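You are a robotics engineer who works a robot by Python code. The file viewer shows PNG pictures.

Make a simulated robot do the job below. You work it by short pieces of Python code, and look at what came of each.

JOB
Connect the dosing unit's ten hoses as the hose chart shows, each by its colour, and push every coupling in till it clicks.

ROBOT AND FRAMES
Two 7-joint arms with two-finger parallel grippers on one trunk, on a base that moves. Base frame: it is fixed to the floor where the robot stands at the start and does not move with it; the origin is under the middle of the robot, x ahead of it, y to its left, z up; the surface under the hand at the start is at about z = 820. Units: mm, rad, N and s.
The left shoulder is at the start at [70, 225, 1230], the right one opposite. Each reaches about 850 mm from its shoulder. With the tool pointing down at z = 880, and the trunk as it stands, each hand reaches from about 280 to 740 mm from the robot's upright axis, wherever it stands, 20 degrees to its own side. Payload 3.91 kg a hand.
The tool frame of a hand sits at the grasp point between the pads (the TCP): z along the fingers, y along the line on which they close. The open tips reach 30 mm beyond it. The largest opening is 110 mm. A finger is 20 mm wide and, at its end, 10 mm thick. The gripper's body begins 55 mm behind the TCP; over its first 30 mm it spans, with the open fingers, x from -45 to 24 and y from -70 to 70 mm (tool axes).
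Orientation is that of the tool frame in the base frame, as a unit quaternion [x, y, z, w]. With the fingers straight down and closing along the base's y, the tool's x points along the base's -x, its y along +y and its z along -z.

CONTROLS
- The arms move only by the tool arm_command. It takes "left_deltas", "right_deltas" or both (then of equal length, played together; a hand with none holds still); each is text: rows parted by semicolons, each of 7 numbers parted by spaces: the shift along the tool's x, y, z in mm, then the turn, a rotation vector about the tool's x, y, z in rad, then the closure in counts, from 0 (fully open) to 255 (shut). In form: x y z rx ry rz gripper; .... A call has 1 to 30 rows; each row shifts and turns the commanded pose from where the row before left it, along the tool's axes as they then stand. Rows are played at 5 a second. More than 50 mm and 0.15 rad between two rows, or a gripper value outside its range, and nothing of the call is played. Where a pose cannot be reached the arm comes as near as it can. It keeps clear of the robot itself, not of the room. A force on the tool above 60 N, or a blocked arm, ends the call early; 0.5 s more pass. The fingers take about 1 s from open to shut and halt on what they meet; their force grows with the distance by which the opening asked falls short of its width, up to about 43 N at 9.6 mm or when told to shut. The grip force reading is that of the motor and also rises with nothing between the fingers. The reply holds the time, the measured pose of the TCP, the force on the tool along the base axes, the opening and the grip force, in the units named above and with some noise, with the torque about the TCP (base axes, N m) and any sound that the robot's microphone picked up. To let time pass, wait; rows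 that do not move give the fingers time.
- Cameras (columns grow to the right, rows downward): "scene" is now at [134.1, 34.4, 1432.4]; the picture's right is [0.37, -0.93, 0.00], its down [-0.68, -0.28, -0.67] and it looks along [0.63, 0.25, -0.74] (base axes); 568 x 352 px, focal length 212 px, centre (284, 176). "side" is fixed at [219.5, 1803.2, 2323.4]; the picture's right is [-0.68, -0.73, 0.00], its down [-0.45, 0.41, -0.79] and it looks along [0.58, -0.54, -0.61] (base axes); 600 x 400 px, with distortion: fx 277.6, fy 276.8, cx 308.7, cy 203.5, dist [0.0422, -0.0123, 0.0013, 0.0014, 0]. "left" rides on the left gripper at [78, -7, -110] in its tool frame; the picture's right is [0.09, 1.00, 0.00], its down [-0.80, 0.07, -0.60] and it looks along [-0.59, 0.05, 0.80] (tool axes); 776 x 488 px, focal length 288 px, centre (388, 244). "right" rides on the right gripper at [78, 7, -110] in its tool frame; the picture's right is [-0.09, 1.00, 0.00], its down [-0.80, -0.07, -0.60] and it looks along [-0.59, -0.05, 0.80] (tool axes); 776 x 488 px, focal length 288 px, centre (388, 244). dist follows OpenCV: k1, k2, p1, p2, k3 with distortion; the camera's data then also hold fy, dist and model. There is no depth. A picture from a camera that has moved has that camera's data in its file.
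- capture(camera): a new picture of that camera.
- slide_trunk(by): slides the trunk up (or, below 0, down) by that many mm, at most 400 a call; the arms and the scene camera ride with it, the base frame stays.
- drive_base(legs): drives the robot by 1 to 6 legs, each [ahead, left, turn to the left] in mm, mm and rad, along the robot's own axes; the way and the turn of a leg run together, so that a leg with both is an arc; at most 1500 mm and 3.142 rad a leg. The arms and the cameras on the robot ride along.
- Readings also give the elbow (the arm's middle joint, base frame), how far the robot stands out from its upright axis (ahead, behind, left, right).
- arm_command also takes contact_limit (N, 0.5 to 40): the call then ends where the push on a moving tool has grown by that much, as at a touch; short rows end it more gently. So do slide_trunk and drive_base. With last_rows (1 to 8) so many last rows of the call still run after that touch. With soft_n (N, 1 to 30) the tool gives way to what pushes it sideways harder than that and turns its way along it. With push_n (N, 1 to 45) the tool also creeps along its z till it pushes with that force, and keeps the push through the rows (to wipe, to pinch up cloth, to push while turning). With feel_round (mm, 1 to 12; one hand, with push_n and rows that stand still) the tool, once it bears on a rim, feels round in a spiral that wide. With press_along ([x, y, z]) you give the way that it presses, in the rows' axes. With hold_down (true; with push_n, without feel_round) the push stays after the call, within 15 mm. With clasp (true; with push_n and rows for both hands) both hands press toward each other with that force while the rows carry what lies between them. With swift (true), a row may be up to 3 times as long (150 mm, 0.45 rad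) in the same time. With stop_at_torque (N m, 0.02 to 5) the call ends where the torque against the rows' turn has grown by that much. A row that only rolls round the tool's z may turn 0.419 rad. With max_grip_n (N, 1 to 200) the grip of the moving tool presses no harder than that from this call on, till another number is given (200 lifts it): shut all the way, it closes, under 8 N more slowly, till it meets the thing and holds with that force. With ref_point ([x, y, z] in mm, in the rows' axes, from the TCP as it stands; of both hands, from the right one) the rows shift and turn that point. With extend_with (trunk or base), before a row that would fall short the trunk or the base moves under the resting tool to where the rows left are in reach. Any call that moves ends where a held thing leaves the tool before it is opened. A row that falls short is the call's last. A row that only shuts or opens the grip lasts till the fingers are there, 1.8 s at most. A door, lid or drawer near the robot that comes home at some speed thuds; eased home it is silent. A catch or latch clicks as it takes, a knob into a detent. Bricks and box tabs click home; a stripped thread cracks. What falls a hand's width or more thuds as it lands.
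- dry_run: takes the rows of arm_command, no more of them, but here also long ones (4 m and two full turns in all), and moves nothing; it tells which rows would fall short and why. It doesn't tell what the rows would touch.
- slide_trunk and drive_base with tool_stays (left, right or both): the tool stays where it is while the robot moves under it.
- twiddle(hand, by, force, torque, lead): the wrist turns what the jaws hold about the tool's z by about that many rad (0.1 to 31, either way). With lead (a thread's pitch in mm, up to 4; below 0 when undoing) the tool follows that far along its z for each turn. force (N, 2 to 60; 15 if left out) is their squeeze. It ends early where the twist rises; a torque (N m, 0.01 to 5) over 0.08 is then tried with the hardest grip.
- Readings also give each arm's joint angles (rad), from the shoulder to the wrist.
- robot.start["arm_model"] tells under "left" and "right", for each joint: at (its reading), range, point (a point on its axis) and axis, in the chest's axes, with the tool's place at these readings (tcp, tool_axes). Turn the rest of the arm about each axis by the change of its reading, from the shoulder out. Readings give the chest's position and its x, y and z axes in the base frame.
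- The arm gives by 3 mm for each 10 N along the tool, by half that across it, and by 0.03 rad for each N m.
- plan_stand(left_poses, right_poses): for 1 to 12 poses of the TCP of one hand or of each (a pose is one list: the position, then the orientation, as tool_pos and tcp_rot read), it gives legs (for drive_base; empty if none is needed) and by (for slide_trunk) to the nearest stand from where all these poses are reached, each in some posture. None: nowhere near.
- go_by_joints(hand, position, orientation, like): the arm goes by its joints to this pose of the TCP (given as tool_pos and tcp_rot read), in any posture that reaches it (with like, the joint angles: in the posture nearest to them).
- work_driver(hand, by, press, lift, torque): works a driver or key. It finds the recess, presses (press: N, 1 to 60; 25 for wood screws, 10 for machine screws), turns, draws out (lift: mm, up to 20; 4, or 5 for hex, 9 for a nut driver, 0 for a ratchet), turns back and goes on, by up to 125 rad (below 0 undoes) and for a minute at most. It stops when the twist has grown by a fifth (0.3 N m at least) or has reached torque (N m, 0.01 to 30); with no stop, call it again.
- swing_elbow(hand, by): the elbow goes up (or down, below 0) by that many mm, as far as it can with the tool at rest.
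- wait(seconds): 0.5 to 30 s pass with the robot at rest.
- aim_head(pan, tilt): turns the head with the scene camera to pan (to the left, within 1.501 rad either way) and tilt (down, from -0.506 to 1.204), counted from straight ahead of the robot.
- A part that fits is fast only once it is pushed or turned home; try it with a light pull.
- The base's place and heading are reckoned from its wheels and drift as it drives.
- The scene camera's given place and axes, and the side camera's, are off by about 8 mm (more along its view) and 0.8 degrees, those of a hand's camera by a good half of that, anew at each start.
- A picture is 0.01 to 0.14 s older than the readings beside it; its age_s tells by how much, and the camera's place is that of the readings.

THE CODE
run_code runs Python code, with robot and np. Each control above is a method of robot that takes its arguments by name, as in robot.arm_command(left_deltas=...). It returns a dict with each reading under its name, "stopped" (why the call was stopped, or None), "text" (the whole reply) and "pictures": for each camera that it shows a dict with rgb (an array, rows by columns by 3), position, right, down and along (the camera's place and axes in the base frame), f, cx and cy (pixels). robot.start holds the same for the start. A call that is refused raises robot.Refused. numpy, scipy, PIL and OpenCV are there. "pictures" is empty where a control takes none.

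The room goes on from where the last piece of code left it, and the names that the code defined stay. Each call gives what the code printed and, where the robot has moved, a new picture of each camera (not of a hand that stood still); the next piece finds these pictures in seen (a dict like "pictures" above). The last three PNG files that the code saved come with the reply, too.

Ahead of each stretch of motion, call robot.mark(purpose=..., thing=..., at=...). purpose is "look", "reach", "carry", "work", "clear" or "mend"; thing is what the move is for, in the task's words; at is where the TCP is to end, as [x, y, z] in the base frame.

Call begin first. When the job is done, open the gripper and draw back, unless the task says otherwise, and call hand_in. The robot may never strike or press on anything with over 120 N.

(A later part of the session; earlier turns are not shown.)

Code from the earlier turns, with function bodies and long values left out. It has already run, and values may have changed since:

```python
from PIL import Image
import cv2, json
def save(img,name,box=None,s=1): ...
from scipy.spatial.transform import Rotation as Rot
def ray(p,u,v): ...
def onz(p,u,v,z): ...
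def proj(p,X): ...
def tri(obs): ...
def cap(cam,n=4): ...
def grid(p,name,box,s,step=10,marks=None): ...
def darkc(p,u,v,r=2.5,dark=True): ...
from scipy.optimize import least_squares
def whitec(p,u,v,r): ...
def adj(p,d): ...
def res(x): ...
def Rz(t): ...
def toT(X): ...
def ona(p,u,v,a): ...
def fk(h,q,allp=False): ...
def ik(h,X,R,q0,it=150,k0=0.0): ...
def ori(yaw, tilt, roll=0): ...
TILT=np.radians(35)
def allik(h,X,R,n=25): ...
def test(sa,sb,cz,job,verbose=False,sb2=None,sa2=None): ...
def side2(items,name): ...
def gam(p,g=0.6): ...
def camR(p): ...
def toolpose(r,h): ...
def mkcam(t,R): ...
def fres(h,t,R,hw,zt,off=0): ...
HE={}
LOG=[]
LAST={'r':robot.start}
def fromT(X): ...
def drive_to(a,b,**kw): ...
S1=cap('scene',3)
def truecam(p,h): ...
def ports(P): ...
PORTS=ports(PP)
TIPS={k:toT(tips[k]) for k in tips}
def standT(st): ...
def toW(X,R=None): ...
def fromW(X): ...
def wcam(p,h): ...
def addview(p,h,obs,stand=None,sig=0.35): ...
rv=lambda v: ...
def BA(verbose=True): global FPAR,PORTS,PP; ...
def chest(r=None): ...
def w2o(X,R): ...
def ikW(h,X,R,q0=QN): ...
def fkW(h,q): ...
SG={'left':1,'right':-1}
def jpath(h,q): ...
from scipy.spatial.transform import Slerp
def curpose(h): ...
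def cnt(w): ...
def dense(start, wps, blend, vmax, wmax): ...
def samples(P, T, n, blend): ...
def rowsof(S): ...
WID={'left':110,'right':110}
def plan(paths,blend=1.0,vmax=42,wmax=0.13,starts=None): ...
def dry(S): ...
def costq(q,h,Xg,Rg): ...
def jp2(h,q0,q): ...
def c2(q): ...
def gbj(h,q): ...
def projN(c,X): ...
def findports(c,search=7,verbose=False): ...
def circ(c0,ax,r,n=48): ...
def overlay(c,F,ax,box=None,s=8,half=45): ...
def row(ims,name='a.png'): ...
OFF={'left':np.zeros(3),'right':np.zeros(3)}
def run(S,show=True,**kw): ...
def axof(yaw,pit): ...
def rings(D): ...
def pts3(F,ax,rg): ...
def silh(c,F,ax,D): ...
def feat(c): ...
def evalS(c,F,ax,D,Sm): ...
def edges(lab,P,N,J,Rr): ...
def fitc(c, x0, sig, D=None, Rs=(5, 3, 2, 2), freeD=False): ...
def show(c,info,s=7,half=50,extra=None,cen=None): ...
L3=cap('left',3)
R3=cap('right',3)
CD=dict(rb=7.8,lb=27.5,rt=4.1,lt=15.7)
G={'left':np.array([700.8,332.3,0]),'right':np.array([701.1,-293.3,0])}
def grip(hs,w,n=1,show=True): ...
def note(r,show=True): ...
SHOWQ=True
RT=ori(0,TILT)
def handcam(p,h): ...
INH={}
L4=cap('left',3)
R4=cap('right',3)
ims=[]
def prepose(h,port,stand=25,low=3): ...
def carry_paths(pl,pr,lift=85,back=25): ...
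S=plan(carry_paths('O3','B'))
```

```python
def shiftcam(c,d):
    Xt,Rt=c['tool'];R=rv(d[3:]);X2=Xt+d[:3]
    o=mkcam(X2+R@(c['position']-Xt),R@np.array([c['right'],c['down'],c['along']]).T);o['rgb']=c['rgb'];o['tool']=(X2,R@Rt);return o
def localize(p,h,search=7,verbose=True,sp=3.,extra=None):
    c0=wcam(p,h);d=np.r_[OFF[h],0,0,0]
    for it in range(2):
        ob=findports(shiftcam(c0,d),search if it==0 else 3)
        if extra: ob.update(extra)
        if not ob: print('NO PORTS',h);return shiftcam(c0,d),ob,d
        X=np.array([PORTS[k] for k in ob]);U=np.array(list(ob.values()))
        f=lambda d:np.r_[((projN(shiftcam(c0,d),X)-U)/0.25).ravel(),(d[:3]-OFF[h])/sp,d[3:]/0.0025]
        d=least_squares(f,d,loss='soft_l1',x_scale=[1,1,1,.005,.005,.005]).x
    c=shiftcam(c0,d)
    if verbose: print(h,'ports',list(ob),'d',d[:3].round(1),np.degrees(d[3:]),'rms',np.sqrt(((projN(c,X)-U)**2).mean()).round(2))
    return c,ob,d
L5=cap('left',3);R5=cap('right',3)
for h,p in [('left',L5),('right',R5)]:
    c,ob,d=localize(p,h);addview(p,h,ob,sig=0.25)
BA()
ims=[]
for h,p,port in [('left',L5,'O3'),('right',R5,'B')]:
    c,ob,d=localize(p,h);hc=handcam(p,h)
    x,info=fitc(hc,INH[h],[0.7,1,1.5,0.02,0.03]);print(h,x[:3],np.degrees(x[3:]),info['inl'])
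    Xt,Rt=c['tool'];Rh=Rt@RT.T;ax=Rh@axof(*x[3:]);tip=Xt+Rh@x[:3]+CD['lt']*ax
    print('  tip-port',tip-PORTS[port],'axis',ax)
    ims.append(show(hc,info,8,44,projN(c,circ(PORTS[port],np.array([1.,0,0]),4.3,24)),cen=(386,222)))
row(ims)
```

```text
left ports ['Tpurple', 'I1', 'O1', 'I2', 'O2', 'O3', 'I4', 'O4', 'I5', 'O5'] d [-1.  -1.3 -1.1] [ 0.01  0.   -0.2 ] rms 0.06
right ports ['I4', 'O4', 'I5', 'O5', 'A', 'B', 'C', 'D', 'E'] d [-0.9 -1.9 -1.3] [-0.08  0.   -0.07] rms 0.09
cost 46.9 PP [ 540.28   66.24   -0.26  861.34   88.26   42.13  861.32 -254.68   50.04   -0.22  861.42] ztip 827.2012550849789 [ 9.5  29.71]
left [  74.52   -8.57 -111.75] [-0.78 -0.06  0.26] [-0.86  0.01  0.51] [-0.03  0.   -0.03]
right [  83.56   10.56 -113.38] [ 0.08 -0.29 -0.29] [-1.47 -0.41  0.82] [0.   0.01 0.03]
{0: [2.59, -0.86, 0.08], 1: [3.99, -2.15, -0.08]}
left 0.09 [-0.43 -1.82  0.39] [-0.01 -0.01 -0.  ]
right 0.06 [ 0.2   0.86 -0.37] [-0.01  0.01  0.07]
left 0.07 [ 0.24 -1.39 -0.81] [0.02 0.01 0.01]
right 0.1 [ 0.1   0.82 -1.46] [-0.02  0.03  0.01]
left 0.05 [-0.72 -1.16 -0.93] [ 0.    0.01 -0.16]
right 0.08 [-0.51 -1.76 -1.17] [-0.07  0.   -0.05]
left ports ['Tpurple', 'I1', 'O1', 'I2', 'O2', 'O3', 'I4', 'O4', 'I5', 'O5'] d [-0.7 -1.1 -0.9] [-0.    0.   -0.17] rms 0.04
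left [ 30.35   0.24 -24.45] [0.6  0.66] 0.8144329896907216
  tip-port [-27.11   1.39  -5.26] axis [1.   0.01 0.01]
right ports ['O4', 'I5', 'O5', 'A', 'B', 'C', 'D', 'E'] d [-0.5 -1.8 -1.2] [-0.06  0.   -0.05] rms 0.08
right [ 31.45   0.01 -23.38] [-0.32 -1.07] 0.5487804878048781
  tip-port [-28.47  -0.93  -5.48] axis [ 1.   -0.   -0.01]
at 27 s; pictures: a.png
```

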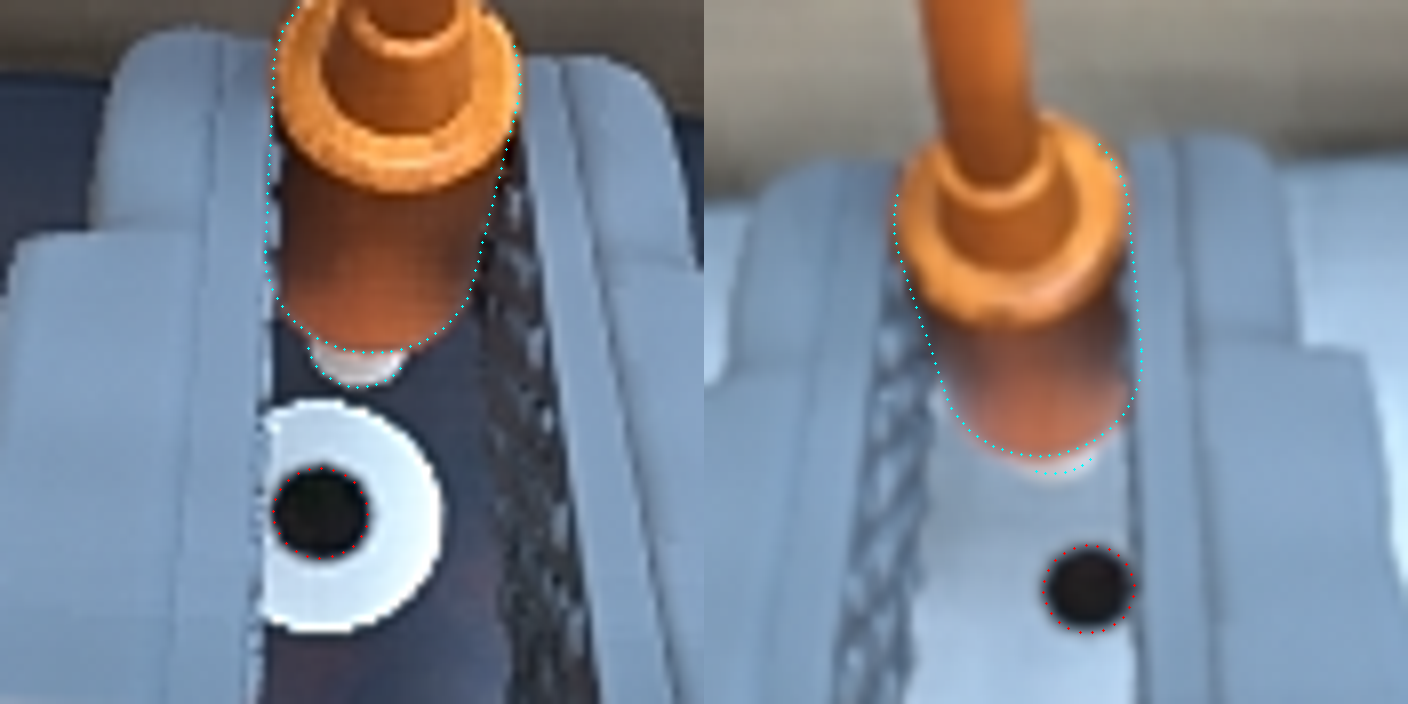

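```python
def rel(h,d,fr,w=0,R=None):
    # rows for a world shift d, split by fractions fr
    R=curpose(h)[1] if R is None else R
    return ['%.2f %.2f %.2f 0 0 0 %d'%(*(R.T@np.array(d)*f),cnt(w)) for f in fr]
robot.mark(purpose='work',thing='orange hose couplings into pump 3 OUT and manifold B',at=fromW(PORTS['O3']-INH['left'][:3]).tolist())
rl=rel('left',[23.1,-1.2,5.3],[.35,.45,.2]);rr=rel('right',[24.5,0.9,5.0],[.35,.45,.2])
r=note(robot.arm_command(left_deltas='; '.join(rl),right_deltas='; '.join(rr)))
PA=(RT.T@[1,0,0]).round(4).tolist()
ims=[]
for h,port in [('left','O3'),('right','B')]:
    p=cap(h,2);c,ob,d=localize(p,h);hc=handcam(p,h)
    x,info=fitc(hc,INH[h],[0.7,1,1.5,0.02,0.03]);print(h,x[:3],np.degrees(x[3:]),info['inl'])
    Xt,Rt=c['tool'];Rh=Rt@RT.T;ax=Rh@axof(*x[3:]);tip=Xt+Rh@x[:3]+CD['lt']*ax
    print('  tip-port',tip-PORTS[port],'axis',ax)
    ims.append(show(hc,info,8,44,projN(c,circ(PORTS[port],np.array([1.,0,0]),4.3,24)),cen=(386,222)))
row(ims)
r=note(robot.arm_command(left_deltas='; '.join(['0 0 0 0 0 0 255']*2),push_n=20,feel_round=3,press_along=PA),'left')
```

```text
t 27.9 stopped: None
  left [728.6 110.2 886.2] F [-0.5  0.2  0.1] w 14.1 g 43.2 q [ 0.74  0.33 -1.26  1.41 -0.48 -1.08  1.69]
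  right [ 727.4 -203.7  888.7] F [-0.1 -0.3 -0.2] w 14.2 g 42.6 q [ 0.03  0.5  -0.11  1.61 -0.54 -0.85  0.81]
left ports ['I1', 'O1', 'I2', 'O2', 'I4', 'O4', 'I5', 'O5'] d [-0.7 -2.  -1.7] [ 0.03  0.   -0.22] rms 0.02
left [ 30.48   0.2  -24.58] [0.39 1.18] 0.8144329896907216
  tip-port [-4.54 -0.18 -1.22] axis [1.   0.   0.02]
right ports ['O4', 'I5', 'O5', 'A', 'C', 'D', 'E'] d [ 0.7 -0.8 -1.5] [ 0.    0.   -0.09] rms 0.03
right [ 31.7   -0.21 -23.12] [-0.55 -0.23] 0.6470588235294118
  tip-port [-3.47 -0.28  1.13] axis [ 1.   -0.01 -0.  ]
t 33.2 stopped: stopped in row 2 (left hand): it sank and bears again, or is held from two sides; the commanded pose is now the measured one
  > left_mean force: [-7.22, -1.45, 1.17]
  > right_mean force: [0.02, -0.13, -0.1]
  > the left tool went since the first touch: [16.1, 4.0, 3.8]
  > heard: snap
  left [745.9 109.9 888.8] F [-3.7 -0.8  2. ] w 14.1 g 43.1 q [ 0.74  0.28 -1.16  1.32 -0.56 -1.05  1.66]
at 33 s; pictures: scene, right, left, side, a.png
```

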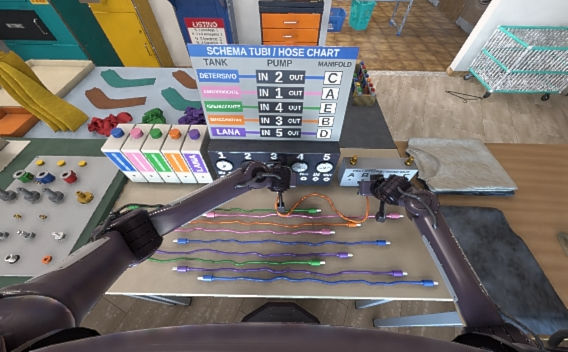

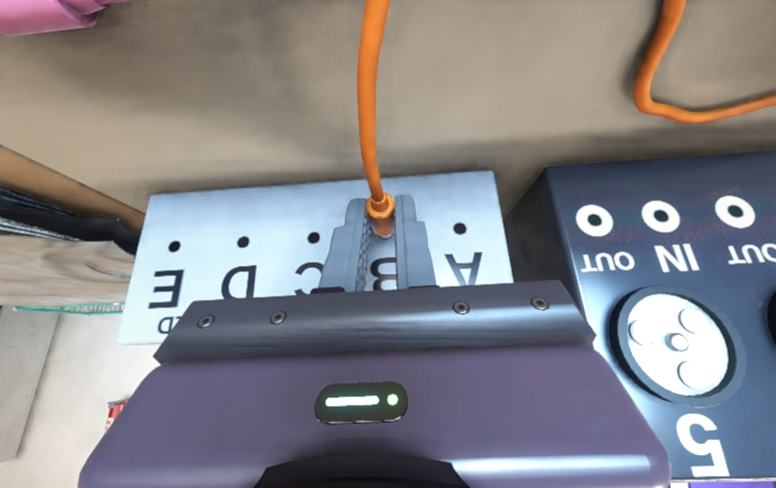

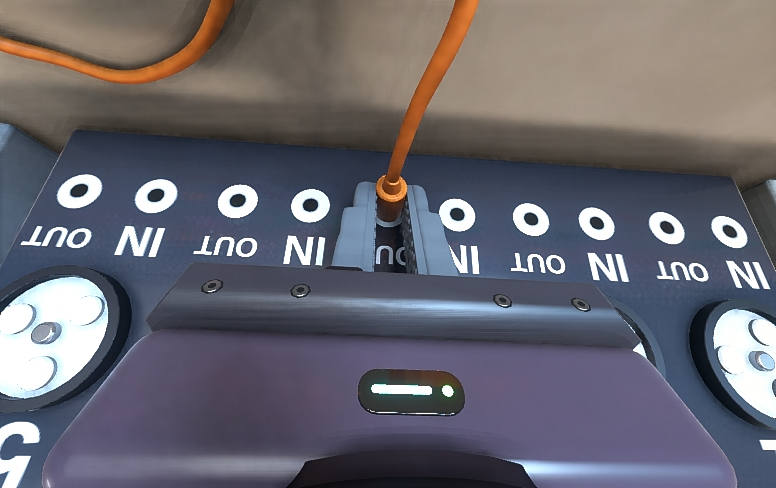

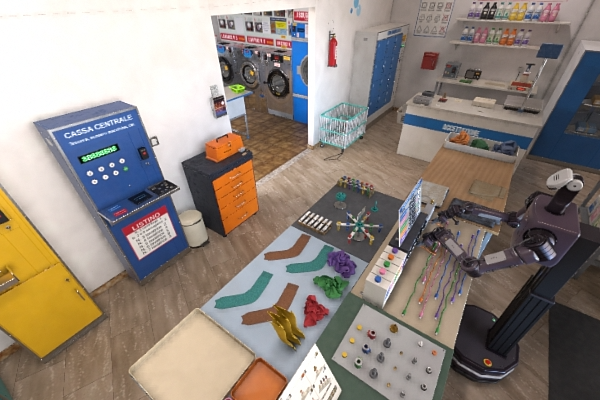

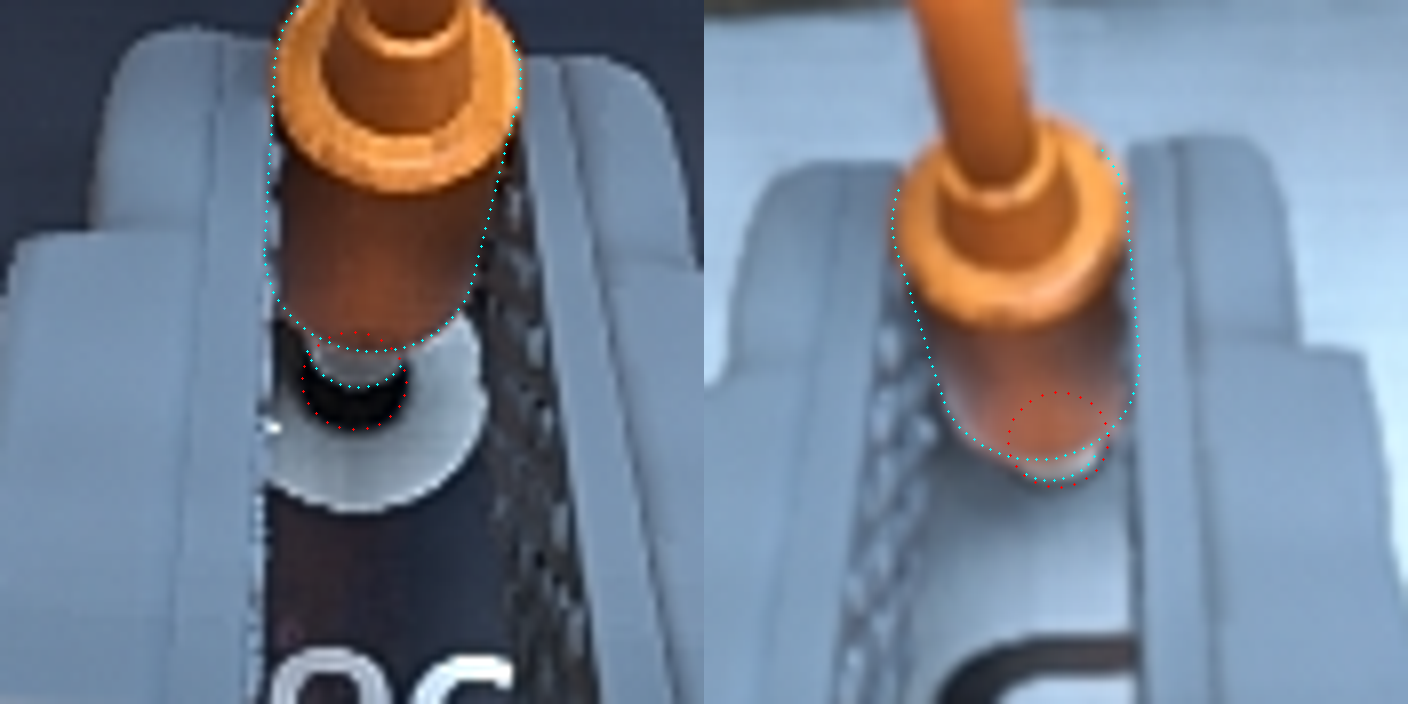

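```python
SHOWQ=False
def measure(h,port,n=2,verbose=True,fit=True):
    p=cap(h,n);c,ob,d=localize(p,h,verbose=verbose);hc=handcam(p,h)
    if fit: x,info=fitc(hc,INH[h],[0.7,1,1.5,0.02,0.03])
    else: x,info=INH[h],dict(P=np.zeros((0,2)),inl=0)
    Xt,Rt=c['tool'];Rh=Rt@RT.T;ax=Rh@axof(*x[3:]);tip=Xt+Rh@x[:3]+CD['lt']*ax
    print(' ',h,port,'inhand',x[:3].round(1),np.degrees(x[3:]).round(1),'inl',round(info['inl'],2),'tip-port',(tip-PORTS[port]).round(1),'axis',ax)
    return tip-PORTS[port],show(hc,info,6,46,projN(c,circ(PORTS[port],np.array([1.,0,0]),4.3,24)),cen=(386,220)),d,x,ax
def push(h,n=20,fr=3):
    return note(robot.arm_command(**{h+'_deltas':'; '.join(['0 0 0 0 0 0 255']*2)},push_n=n,feel_round=fr,press_along=PA),h)
r=push('right')
row([measure('left','O3')[1],measure('right','B')[1]])
```

```text
t 38.4 stopped: stopped in row 2 (right hand): it sank and bears again, or is held from two sides; the commanded pose is now the measured one
  > left_mean force: [-2.7, -0.28, 1.03]
  > right_mean force: [-6.52, -1.59, 1.01]
  > the right tool went since the first touch: [6.9, 1.7, 2.1]
  > heard: snap
  right [ 745.9 -203.1  889.7] F [-4.8 -0.9  2.5] w 14.2 g 42.9
left ports ['I1', 'O1', 'I2', 'O2', 'I3', 'I4', 'O4', 'I5', 'O5'] d [-2.1 -0.6 -0.7] [ 0.01  0.   -0.13] rms 0.01
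  left O3 inhand [ 30.6   0.5 -24.9] [1.  1.2] inl 0.67 tip-port [14.1  0.4  0.4] axis [ 1.    0.01 -0.02]
right ports ['I5', 'O5', 'A', 'C', 'D', 'E'] d [-0.5 -2.6 -1.3] [-0.04  0.   -0.1 ] rms 0.03
  right B inhand [ 31.5  -0.  -23.7] [-0.3 -2.2] inl 0.57 tip-port [13.3  0.1 -0.7] axis [ 1.   -0.   -0.09]
at 38 s; pictures: scene, right, side, a.png
```

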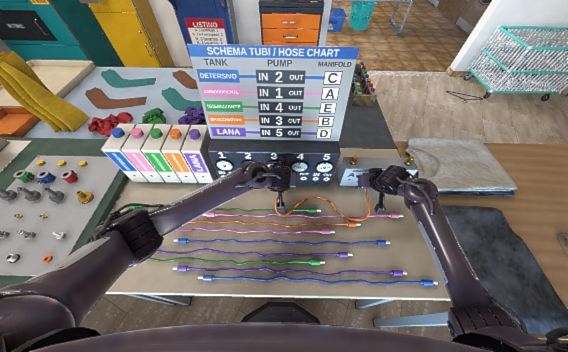

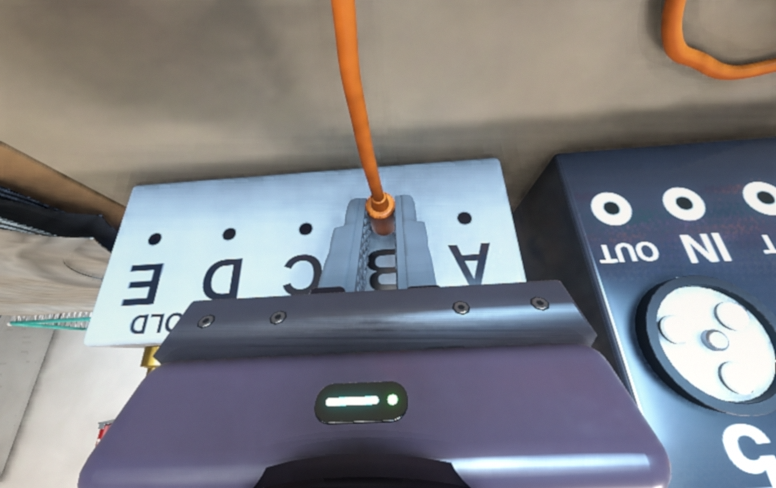

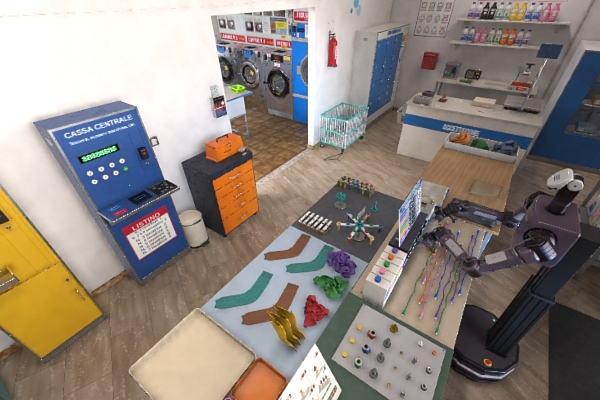

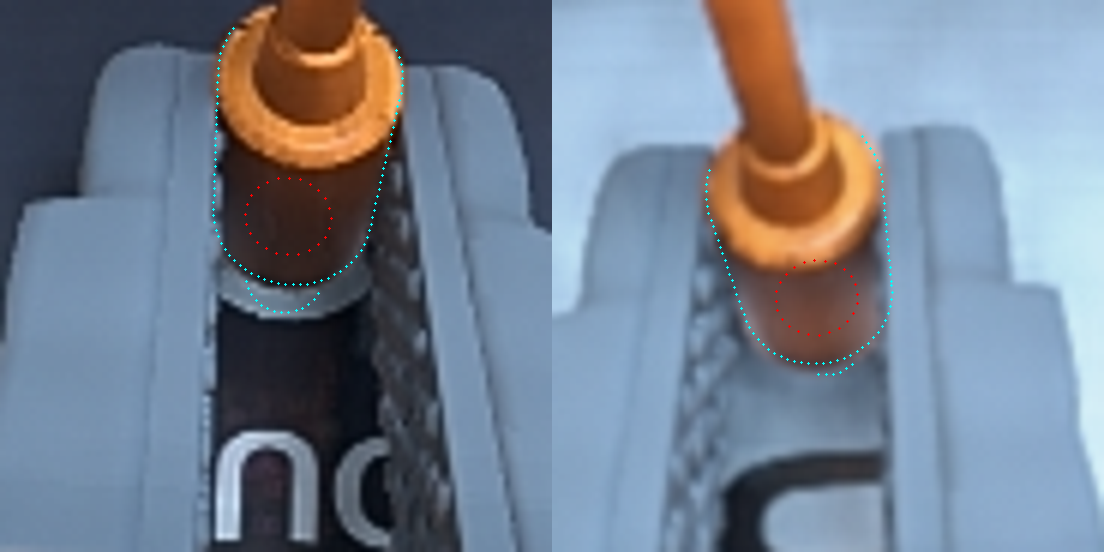

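```python
def pull(hs,d=2.2):
    kw={h+'_deltas':'; '.join(rel(h,[-d,0,0],[1,0,0])) for h in hs}
    r=note(robot.arm_command(**kw),True if len(hs)>1 else hs[0])
    return {h:float(toT(r[h+'_mean force'])[0]) for h in hs}
robot.mark(purpose='work',thing='light pull on the orange couplings',at=fromW(curpose('left')[0]).tolist())
print(pull(['left','right']))
for h,p in [('left','O3'),('right','B')]: measure(h,p,fit=False)
```

```text
t 39.2 stopped: None
  > left_mean force: [0.46, -0.21, 1.22]
  > right_mean force: [-1.96, -1.18, 2.06]
  left [745.8 110.  888.6] F [ 2.2 -0.8  2.1] w 14.2 g 43.0
  right [ 745.9 -203.1  889.6] F [-1.8 -0.7  2.6] w 14.2 g 42.6
{'left': 0.4025781873009982, 'right': -2.171466227270227}
left ports ['I1', 'O1', 'I2', 'O2', 'I3', 'I4', 'O4', 'I5', 'O5'] d [-0.1 -1.3 -0.9] [-0.03  0.   -0.11] rms 0.02
  left O3 inhand [ 30.    0.2 -24.2] [0. 0.] inl 0 tip-port [13.5 -0.1  0.9] axis [ 1.   -0.01 -0.04]
right ports ['I5', 'O5', 'A', 'C', 'D', 'E'] d [-0.4 -1.9 -1.4] [-0.05  0.    0.04] rms 0.02
  right B inhand [ 30.8  -0.3 -22.7] [0. 0.] inl 0 tip-port [12.7 -0.1  0.9] axis [ 1.    0.   -0.05]
at 39 s; pictures: scene, side
```

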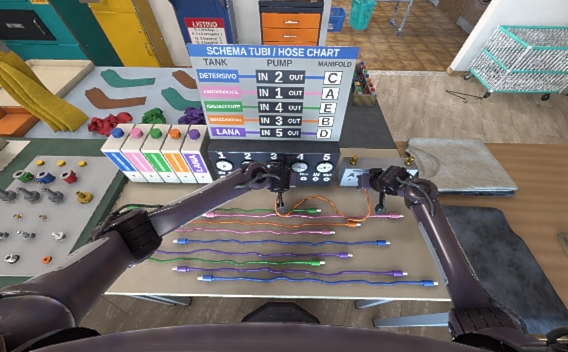

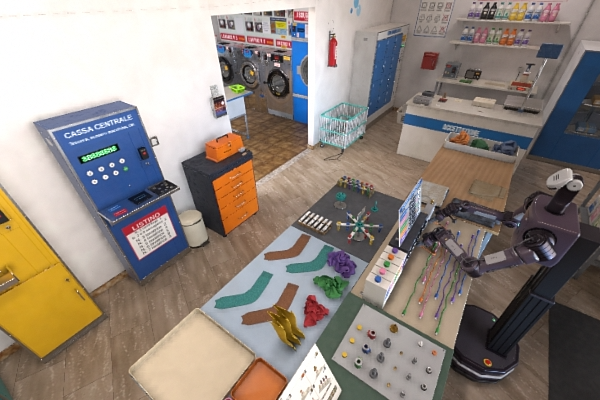

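```python
print(pull(['left','right'],4))
for h,p in [('left','O3'),('right','B')]: measure(h,p,fit=False)
```

```text
t 39.9 stopped: None
  > left_mean force: [6.48, 0.77, 2.99]
  > right_mean force: [5.86, 1.74, 1.43]
  left [745.6 110.1 888.3] F [ 7.1 -0.9  3.2] w 14.2 g 43.1
  right [ 745.7 -203.2  889.3] F [7.2 0.8 0.6] w 14.2 g 43.0
{'left': 6.4907454221208365, 'right': 6.0991648230966575}
left ports ['I1', 'O1', 'I2', 'O2', 'I3', 'I4', 'O4', 'I5', 'O5'] d [-2.2 -1.2 -0.8] [-0.01  0.   -0.11] rms 0.02
  left O3 inhand [ 30.    0.2 -24.2] [0. 0.] inl 0 tip-port [13.5 -0.1  0.9] axis [ 1.   -0.01 -0.03]
right ports ['I5', 'O5', 'A', 'C', 'D', 'E'] d [-1.3 -2.2 -0.6] [-0.05  0.   -0.12] rms 0.03
  right B inhand [ 30.8  -0.3 -22.7] [0. 0.] inl 0 tip-port [12.6 -0.1  1. ] axis [ 1.    0.01 -0.04]
at 40 s; pictures: scene, side
```

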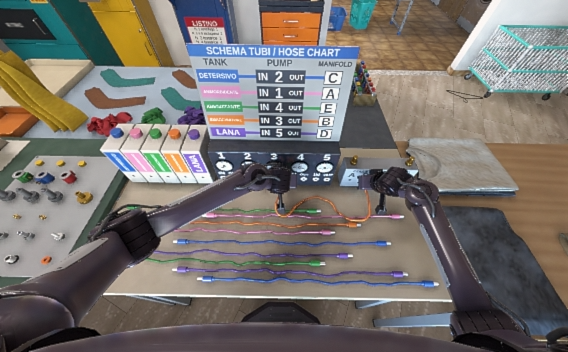

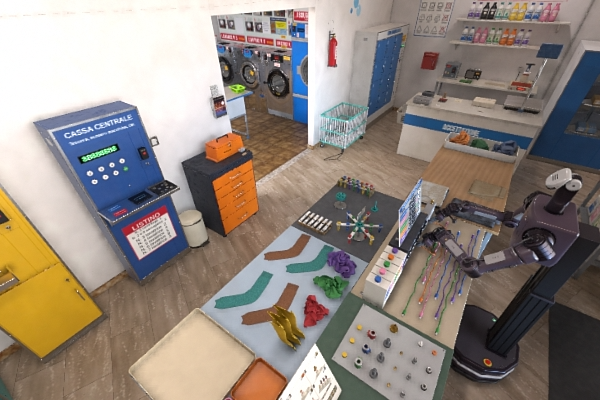

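```python
SC={'d':np.zeros(6)}
def scam(p,d=None):
    d=SC['d'] if d is None else d
    R=camR(p);X,R=toW(p['position']+R@d[:3],R@rv(d[3:]))
    c=mkcam(X,R);c.update(f=p['f'],cx=p['cx'],cy=p['cy'],rgb=p['rgb']);return c
for it in range(3):
    c=scam(S1)
    if it==0:
        ob={'L0':(200,278),'R0':(437,283),'L2':(98,258),'R9':(400,203),'L8':(125,206)};ob={k:whitec(S1,*v,3) for k,v in ob.items()}
    else:
        ob={k:whitec(S1,*proj(c,TIPS[k]),2.5) for k in TIPS}
        ob.update({k:darkc(S1,*proj(c,PORTS[k]),1.5) for k in PORTS})
    X=np.array([{**TIPS,**PORTS}[k] for k in ob]);U=np.array(list(ob.values()))
    s=least_squares(lambda d:np.r_[((projN(scam(S1,d),X)-U)/0.4).ravel(),d[:3]/8,d[3:]/0.014],SC['d'],loss='soft_l1');SC['d']=s.x
    print(s.x[:3],np.degrees(s.x[3:]),np.abs(s.fun[:-6]).mean()*0.4)
def topview(name='a.png',p=None,z=824,s=1.25,marks=()):
    from PIL import ImageDraw
    p=p or cap('scene',3);c=scam(p)
    a=np.arange(800,370,-1/s);b=np.arange(740,-430,-1/s);bb,aa=np.meshgrid(b,a)
    uv=projN(c,np.stack([aa,bb,0*aa+z],-1)).astype(np.float32)
    im=Image.fromarray(cv2.remap(p['rgb'],uv[...,0],uv[...,1],cv2.INTER_CUBIC));d=ImageDraw.Draw(im)
    for v in range(-400,701,100): d.line([(740-v)*s,0,(740-v)*s,8],fill='red');d.text(((740-v)*s-10,9),str(v),fill='red')
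    for v in range(400,800,50): d.line([0,(800-v)*s,8,(800-v)*s],fill='red');d.text((10,(800-v)*s-5),str(v),fill='red')
    for m in marks: x,y=(740-m[1])*s,(800-m[0])*s;d.line([x-4,y,x+4,y],fill='red');d.line([x,y-4,x,y+4],fill='red')
    im.save(name);return im
topview(marks=[TIPS[k] for k in TIPS if k[1]!='9'])
ZG=850.6
FRONT={k:np.r_[TIPS[k][:2]+[0,-8.5 if k[0]=='L' else 8.5],827.1,(np.pi/2 if k[0]=='L' else -np.pi/2),0] for k in TIPS}
def gpose(x,h=None):
    ax=axof(x[3],0);X=x[:3]-30.5*ax;X[2]=ZG;return X,ori(x[3],TILT)
def pick_paths(keys,w=27,lift=60,hover=25):
    paths={}
    for h,k in keys.items():
        X,R=curpose(h);E,Rg=gpose(FRONT[k]);E=E+[0,0,hover]-OFF[h]*[1,1,0];yaw=FRONT[k][3]
        p1=X+[-25,0,36];mid=(p1+E)/2;mid[2]=E[2]+lift;mid[0]=min(mid[0],690)
        p3=E+(p1-E)*[0.06,0.06,0]+[0,0,22]
        paths[h]=[(p1,ori(0,TILT),w,0.7),(mid,ori(yaw*0.5,TILT),w),(p3,ori(yaw*0.95,TILT),w),(E,Rg,w,0.6)]
    return paths
OFF={'left':np.array([-0.6,-1.3,-0.8]),'right':np.array([-0.3,-1.5,-1.2])}
S=plan(pick_paths({'left':'L8','right':'R8'}));print(len(S['left']),dry(S)['text'])
```

```text
[4.85 0.22 7.42] [ 0.41  0.18 -0.73] 0.1478388994850249
[ 5.96 -0.38  7.63] [ 0.35  0.11 -0.74] 0.16323783915814882
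[ 5.85 -0.67  7.72] [ 0.32  0.12 -0.74] 0.15367277886158368
18 every row is in reach
at 40 s; pictures: scene, side, a.png
```

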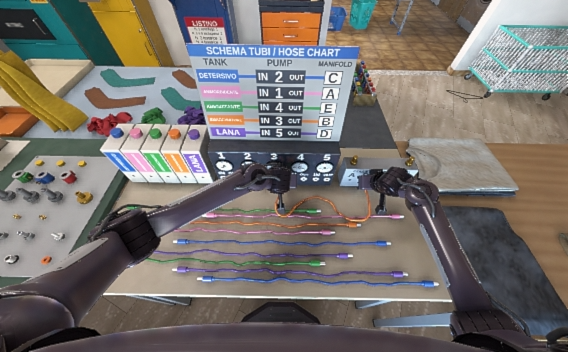

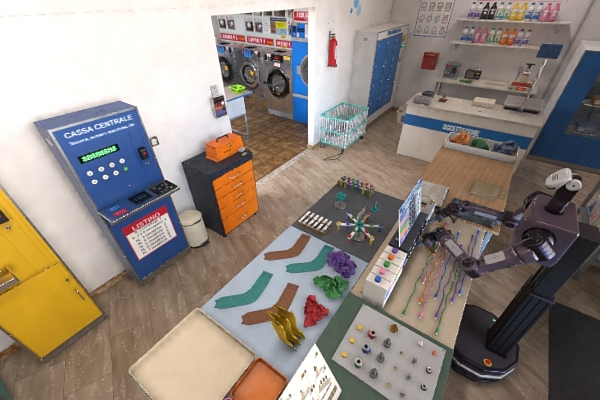

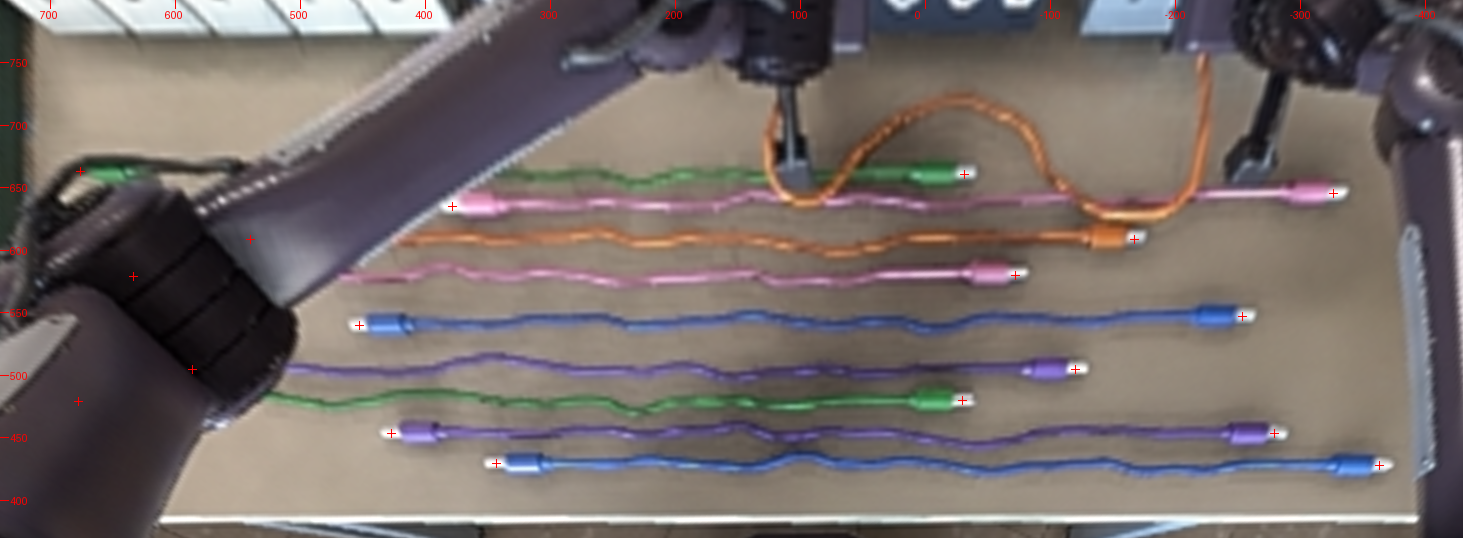

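```python
def release(hs,thing,w=25):
    robot.mark(purpose='clear',thing=thing,at=fromW(curpose(hs[0])[0]+[-25,0,36]).tolist())
    return grip(hs,w,show=False)
def hover(keys,thing,**kw):
    S=plan(pick_paths(keys,**kw));t=dry(S)['text']
    if 'every row is in reach' not in t: print(t);raise Exception('reach')
    robot.mark(purpose='reach',thing=thing,at=fromW(S[next(iter(S))][-1][0]).tolist())
    return run(S)
def look_pick(keys,name='a.png',sig=(6,6,0.3,0.15,0.003)):
    ims=[];out={}
    for h,k in keys.items():
        p=cap(h,2);c=wcam(p,h);c=shiftcam(c,np.r_[0,0,OFF[h][2],0,0,0])
        x0=FRONT[k].copy();x0[:2]-=OFF[h][:2]
        x,info=fitc(c,x0,np.array(sig),Rs=(7,5,3,2,2));Xg,Rg=gpose(x);X,R=c['tool']
        out[h]=(Xg-X,x,R)
        print(h,k,'front',x[:3].round(1),'yaw',np.degrees(x[3]).round(1),'inl',round(info['inl'],2),'move',(Xg-X).round(1))
        # finger footprints on the table
        ax=axof(x[3],0);sd=np.cross([0,0,1.],ax);fp=[]
        for sg in (1,-1):
            for u in np.linspace(4,25,12):
                for v in (WID[h]/2,WID[h]/2+10): fp.append([*(Xg+u*ax+sg*v*sd)[:2],823])
        ims.append(show(c,info,5,72,projN(c,np.array(fp))))
    row(ims,name);return out
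release(['left','right'],'orange hose')
keys={'left':'L8','right':'R8'}
r=hover(keys,'green hose couplings',w=23)
pk=look_pick(keys)
```

```text
t 46.5 stopped: None
  left [657.3 637.2 876.3] F [0.1 0.5 0.7] w 23.2 g 0.1
  right [657.5   7.  875.3] F [-0.3 -0.9  0.6] w 23.5 g 0.1
left L8 front [663.  663.4 826.7] yaw 89.7 inl 0.96 move [  3.9  -3.3 -24.5]
right R8 front [662.3 -22.6 826.9] yaw -89.8 inl 0.99 move [  3.    0.4 -22.9]
at 47 s; pictures: scene, right, left, side, a.png
```

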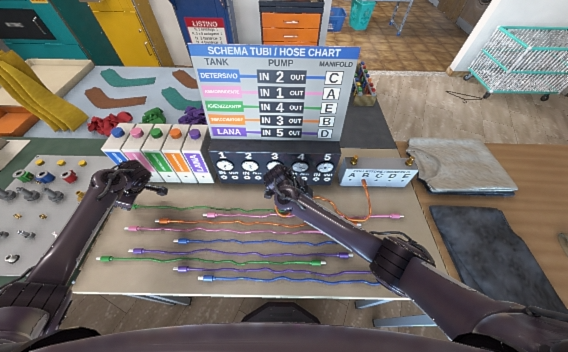

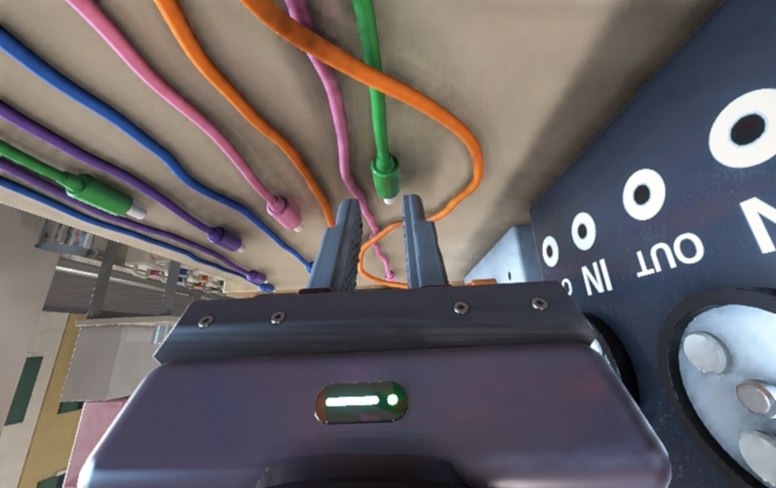

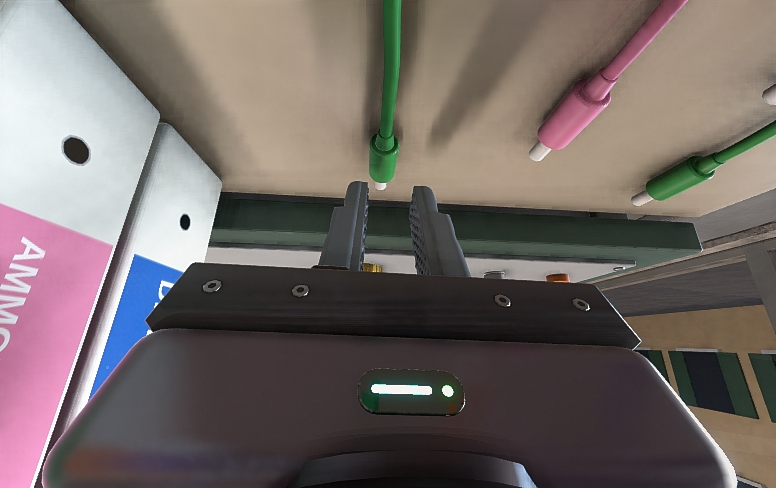

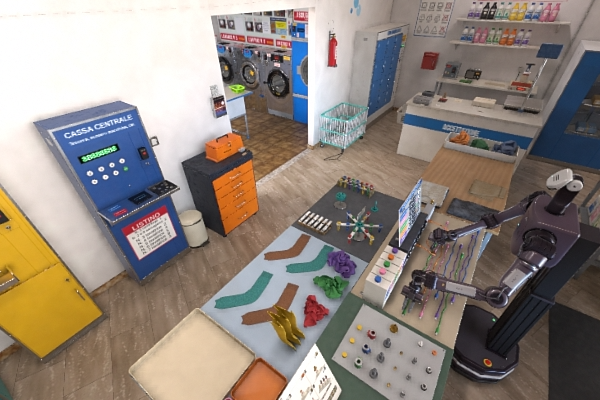

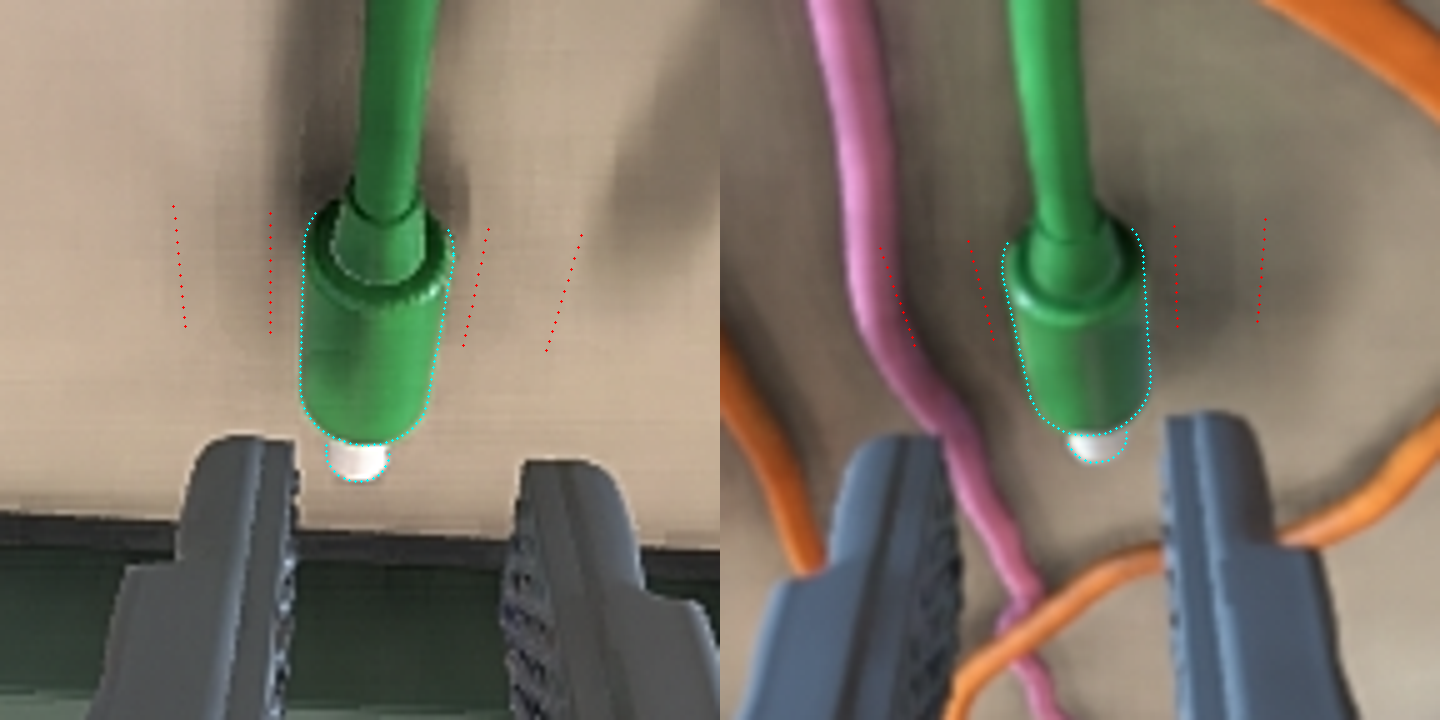

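```python
def look_pick(keys,name='a.png',sig=(6,6,0.3,0.15,0.003)):
    ims=[];out={}
    for h,k in keys.items():
        p=cap(h,2);c,ob,d=localize(p,h,sp=2.)
        x0=FRONT[k].copy()
        x,info=fitc(c,x0,np.array(sig),Rs=(7,5,3,2,2));Xg,Rg=gpose(x);X,R=c['tool']
        out[h]=(Xg-X,x,R)
        print(h,k,'front',x[:3].round(1),'was',x0[:2].round(1),'yaw',np.degrees(x[3]).round(1),'inl',round(info['inl'],2),'move',(Xg-X).round(1),'rot',np.degrees(Rot.from_matrix(Rg@R.T).as_rotvec()).round(1))
        ax=axof(x[3],0);sd=np.cross([0,0,1.],ax);fp=[]
        for sg in (1,-1):
            for u in np.linspace(4,25,12):
                for v in (WID[h]/2,WID[h]/2+10): fp.append([*(Xg+u*ax+sg*v*sd)[:2],823])
        ims.append(show(c,info,4,72,projN(c,np.array(fp))))
    if name: row(ims,name)
    return out
pk=look_pick(keys,None)
```

```text
left ports ['Tblue', 'Tpink'] d [ 1.1 -1.1 -0.6] [ 0.02 -0.   -0.03] rms 0.03
left L8 front [664.1 662.6 826.8] was [662.9 667. ] yaw 89.6 inl 0.96 move [  3.9  -3.  -24.7] rot [ 0.2 -0.9 -0.3]
right ports ['O4', 'I5', 'O5'] d [ 0.   3.1 -1.4] [-0.03  0.   -0.  ] rms 0.04
right R8 front [662.4 -19.2 826.8] was [660.1 -23.4] yaw -89.7 inl 0.99 move [  3.    0.7 -22.7] rot [ 0.1 -0.6  0.2]
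at 47 s; pictures: none, as the robot has not moved
```

```python
for k in FRONT: FRONT[k][1]+=-3 if k[0]=='L' else 3
def take(pk,adj={},thing='coupling',close=True):
    S={}
    for h,(d,x,R) in pk.items():
        d=d+np.array(adj.get(h,[0,0,0]));Rg=ori(x[3],TILT);sl=Slerp([0,1],Rot.from_matrix([R,Rg]))
        S[h]=[(d*[f,f,g],sl(f).as_matrix(),WID[h]) for f,g in [(0,0),(.6,.17),(1,.37),(1,.57),(1,.77),(1,.92),(1,1)]]
    r=run(S,show=False,contact_limit=5)
    if r['stopped']: note(r);return False
    if not close: return True
    ims=[];zs={}
    r=grip(list(pk),0)
    for h in pk:
        p=cap(h,2);c,ob,d=localize(p,h,sp=2.,verbose=False);X,R=c['tool'];x=pk[h][1];Rh=R@RT.T
        F=Rh.T@(x[:3]-X);INH[h]=np.r_[F[0],0,F[2],0,-np.arcsin(Rh[2,0])];x0=INH[h].copy()
        hc=handcam(p,h);y,info=fitc(hc,INH[h],[0.7,1,1.5,0.02,0.02]);INH[h]=y
        print(h,'tcp',X.round(1),'expected',x0[:3].round(1),np.degrees(x0[4]).round(1),'fit',y[:3].round(1),np.degrees(y[3:]).round(1),round(info['inl'],2));ims.append(show(hc,info,5,46,cen=(386,215)))
    row(ims);return True
ok=take(pk,{'right':[1.3,0,0]})
```

```text
t 48.8 stopped: None
  > left_mean force: [0.09, -0.3, -0.24]
  > right_mean force: [0.25, 0.28, 0.29]
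  left [661.4 636.  853. ] F [-0.   0.3  1.2] w 14.6 g 43.1
  right [662.3   9.7 852.6] F [0.1 0.3 0. ] w 14.2 g 43.3
left tcp [663.7 632.4 851. ] expected [ 30.2   0.  -24.1] 0.1 fit [ 30.2   0.2 -25.1] [0.4 0.1] 0.83
right tcp [664.   11.6 850.4] expected [ 30.7   0.  -23.6] -0.2 fit [ 30.7   0.  -24.7] [ 0.4 -1.4] 0.79
at 49 s; pictures: scene, right, left, side, a.png
```

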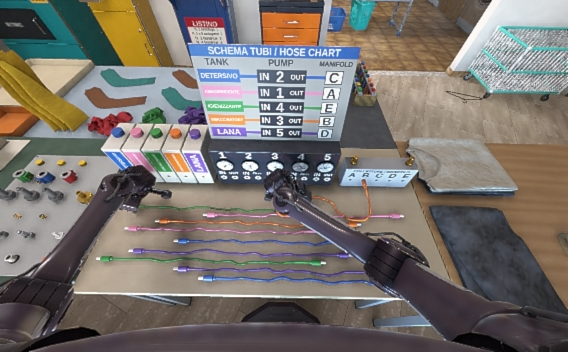

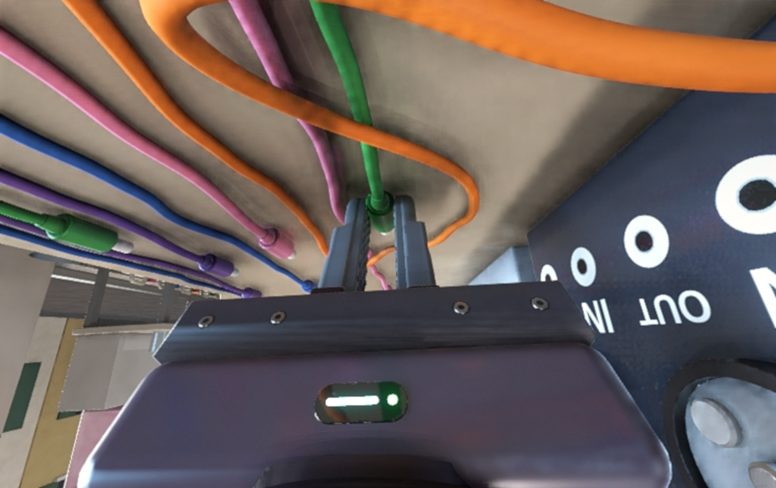

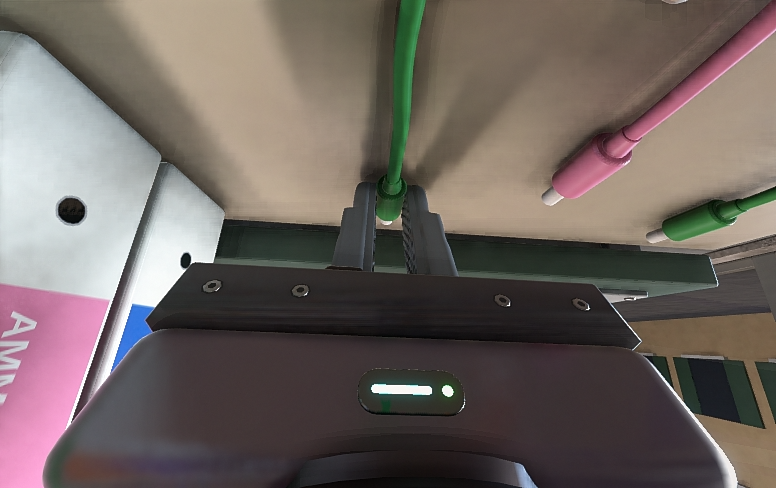

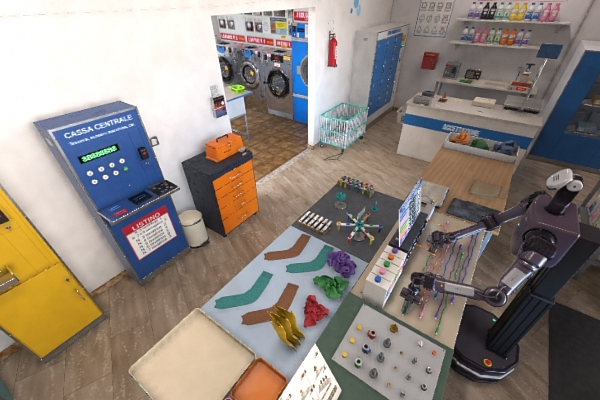

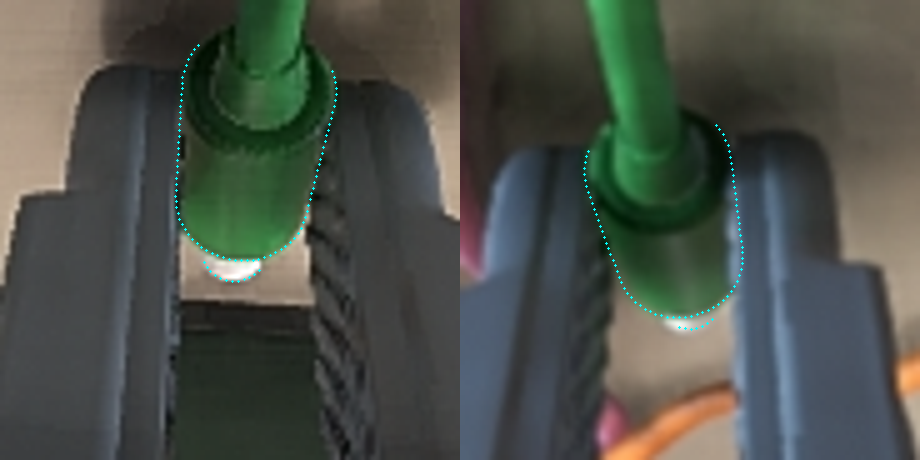

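```python
ZG=849.8
for k in FRONT: FRONT[k][2]=826.6
def carry(pl,pr,thing,**kw):
    S=plan(carry_paths(pl,pr,**kw));t=dry(S)['text']
    if 'every row is in reach' not in t: print(t);raise Exception('reach')
    robot.mark(purpose='carry',thing=thing,at=fromW(S[next(iter(S))][-1][0]).tolist())
    r=run(S);return look_ports(pl,pr)
def look_ports(pl,pr,name='a.png'):
    M={h:measure(h,p) for h,p in [('left',pl),('right',pr)] if p}
    row([m[1] for m in M.values()],name);return M
M=carry('Tgreen','I4','green hose to tank IGIENIZZANTE and pump 4 IN',lift=58)
```

```text
t 52.3 stopped: None
  left [702.  539.5 884.3] F [ 0.4  0.3 -0.8] w 14.6 g 43.1
  right [701.8  65.2 886.4] F [ 0.4  0.7 -0.4] w 14.2 g 42.9
left ports ['Tblue', 'Tpink', 'Torange', 'Tpurple', 'I1'] d [-1.1  0.3 -0.1] [ 0.01 -0.   -0.03] rms 0.08
  left Tgreen inhand [ 30.7   0.4 -25.3] [0.9 0.1] inl 0.71 tip-port [-28.5   0.5  -3.6] axis [1.   0.02 0.  ]
right ports ['I1', 'O1', 'I2', 'O2', 'I3', 'I5', 'O5', 'A'] d [-0.3 -0.3 -0.6] [-0.02 -0.   -0.09] rms 0.06
  right I4 inhand [ 31.4  -0.1 -25. ] [-0.9 -1.7] inl 0.63 tip-port [-29.3   0.1  -2.3] axis [ 1.   -0.02 -0.03]
at 52 s; pictures: scene, right, left, side, a.png
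```

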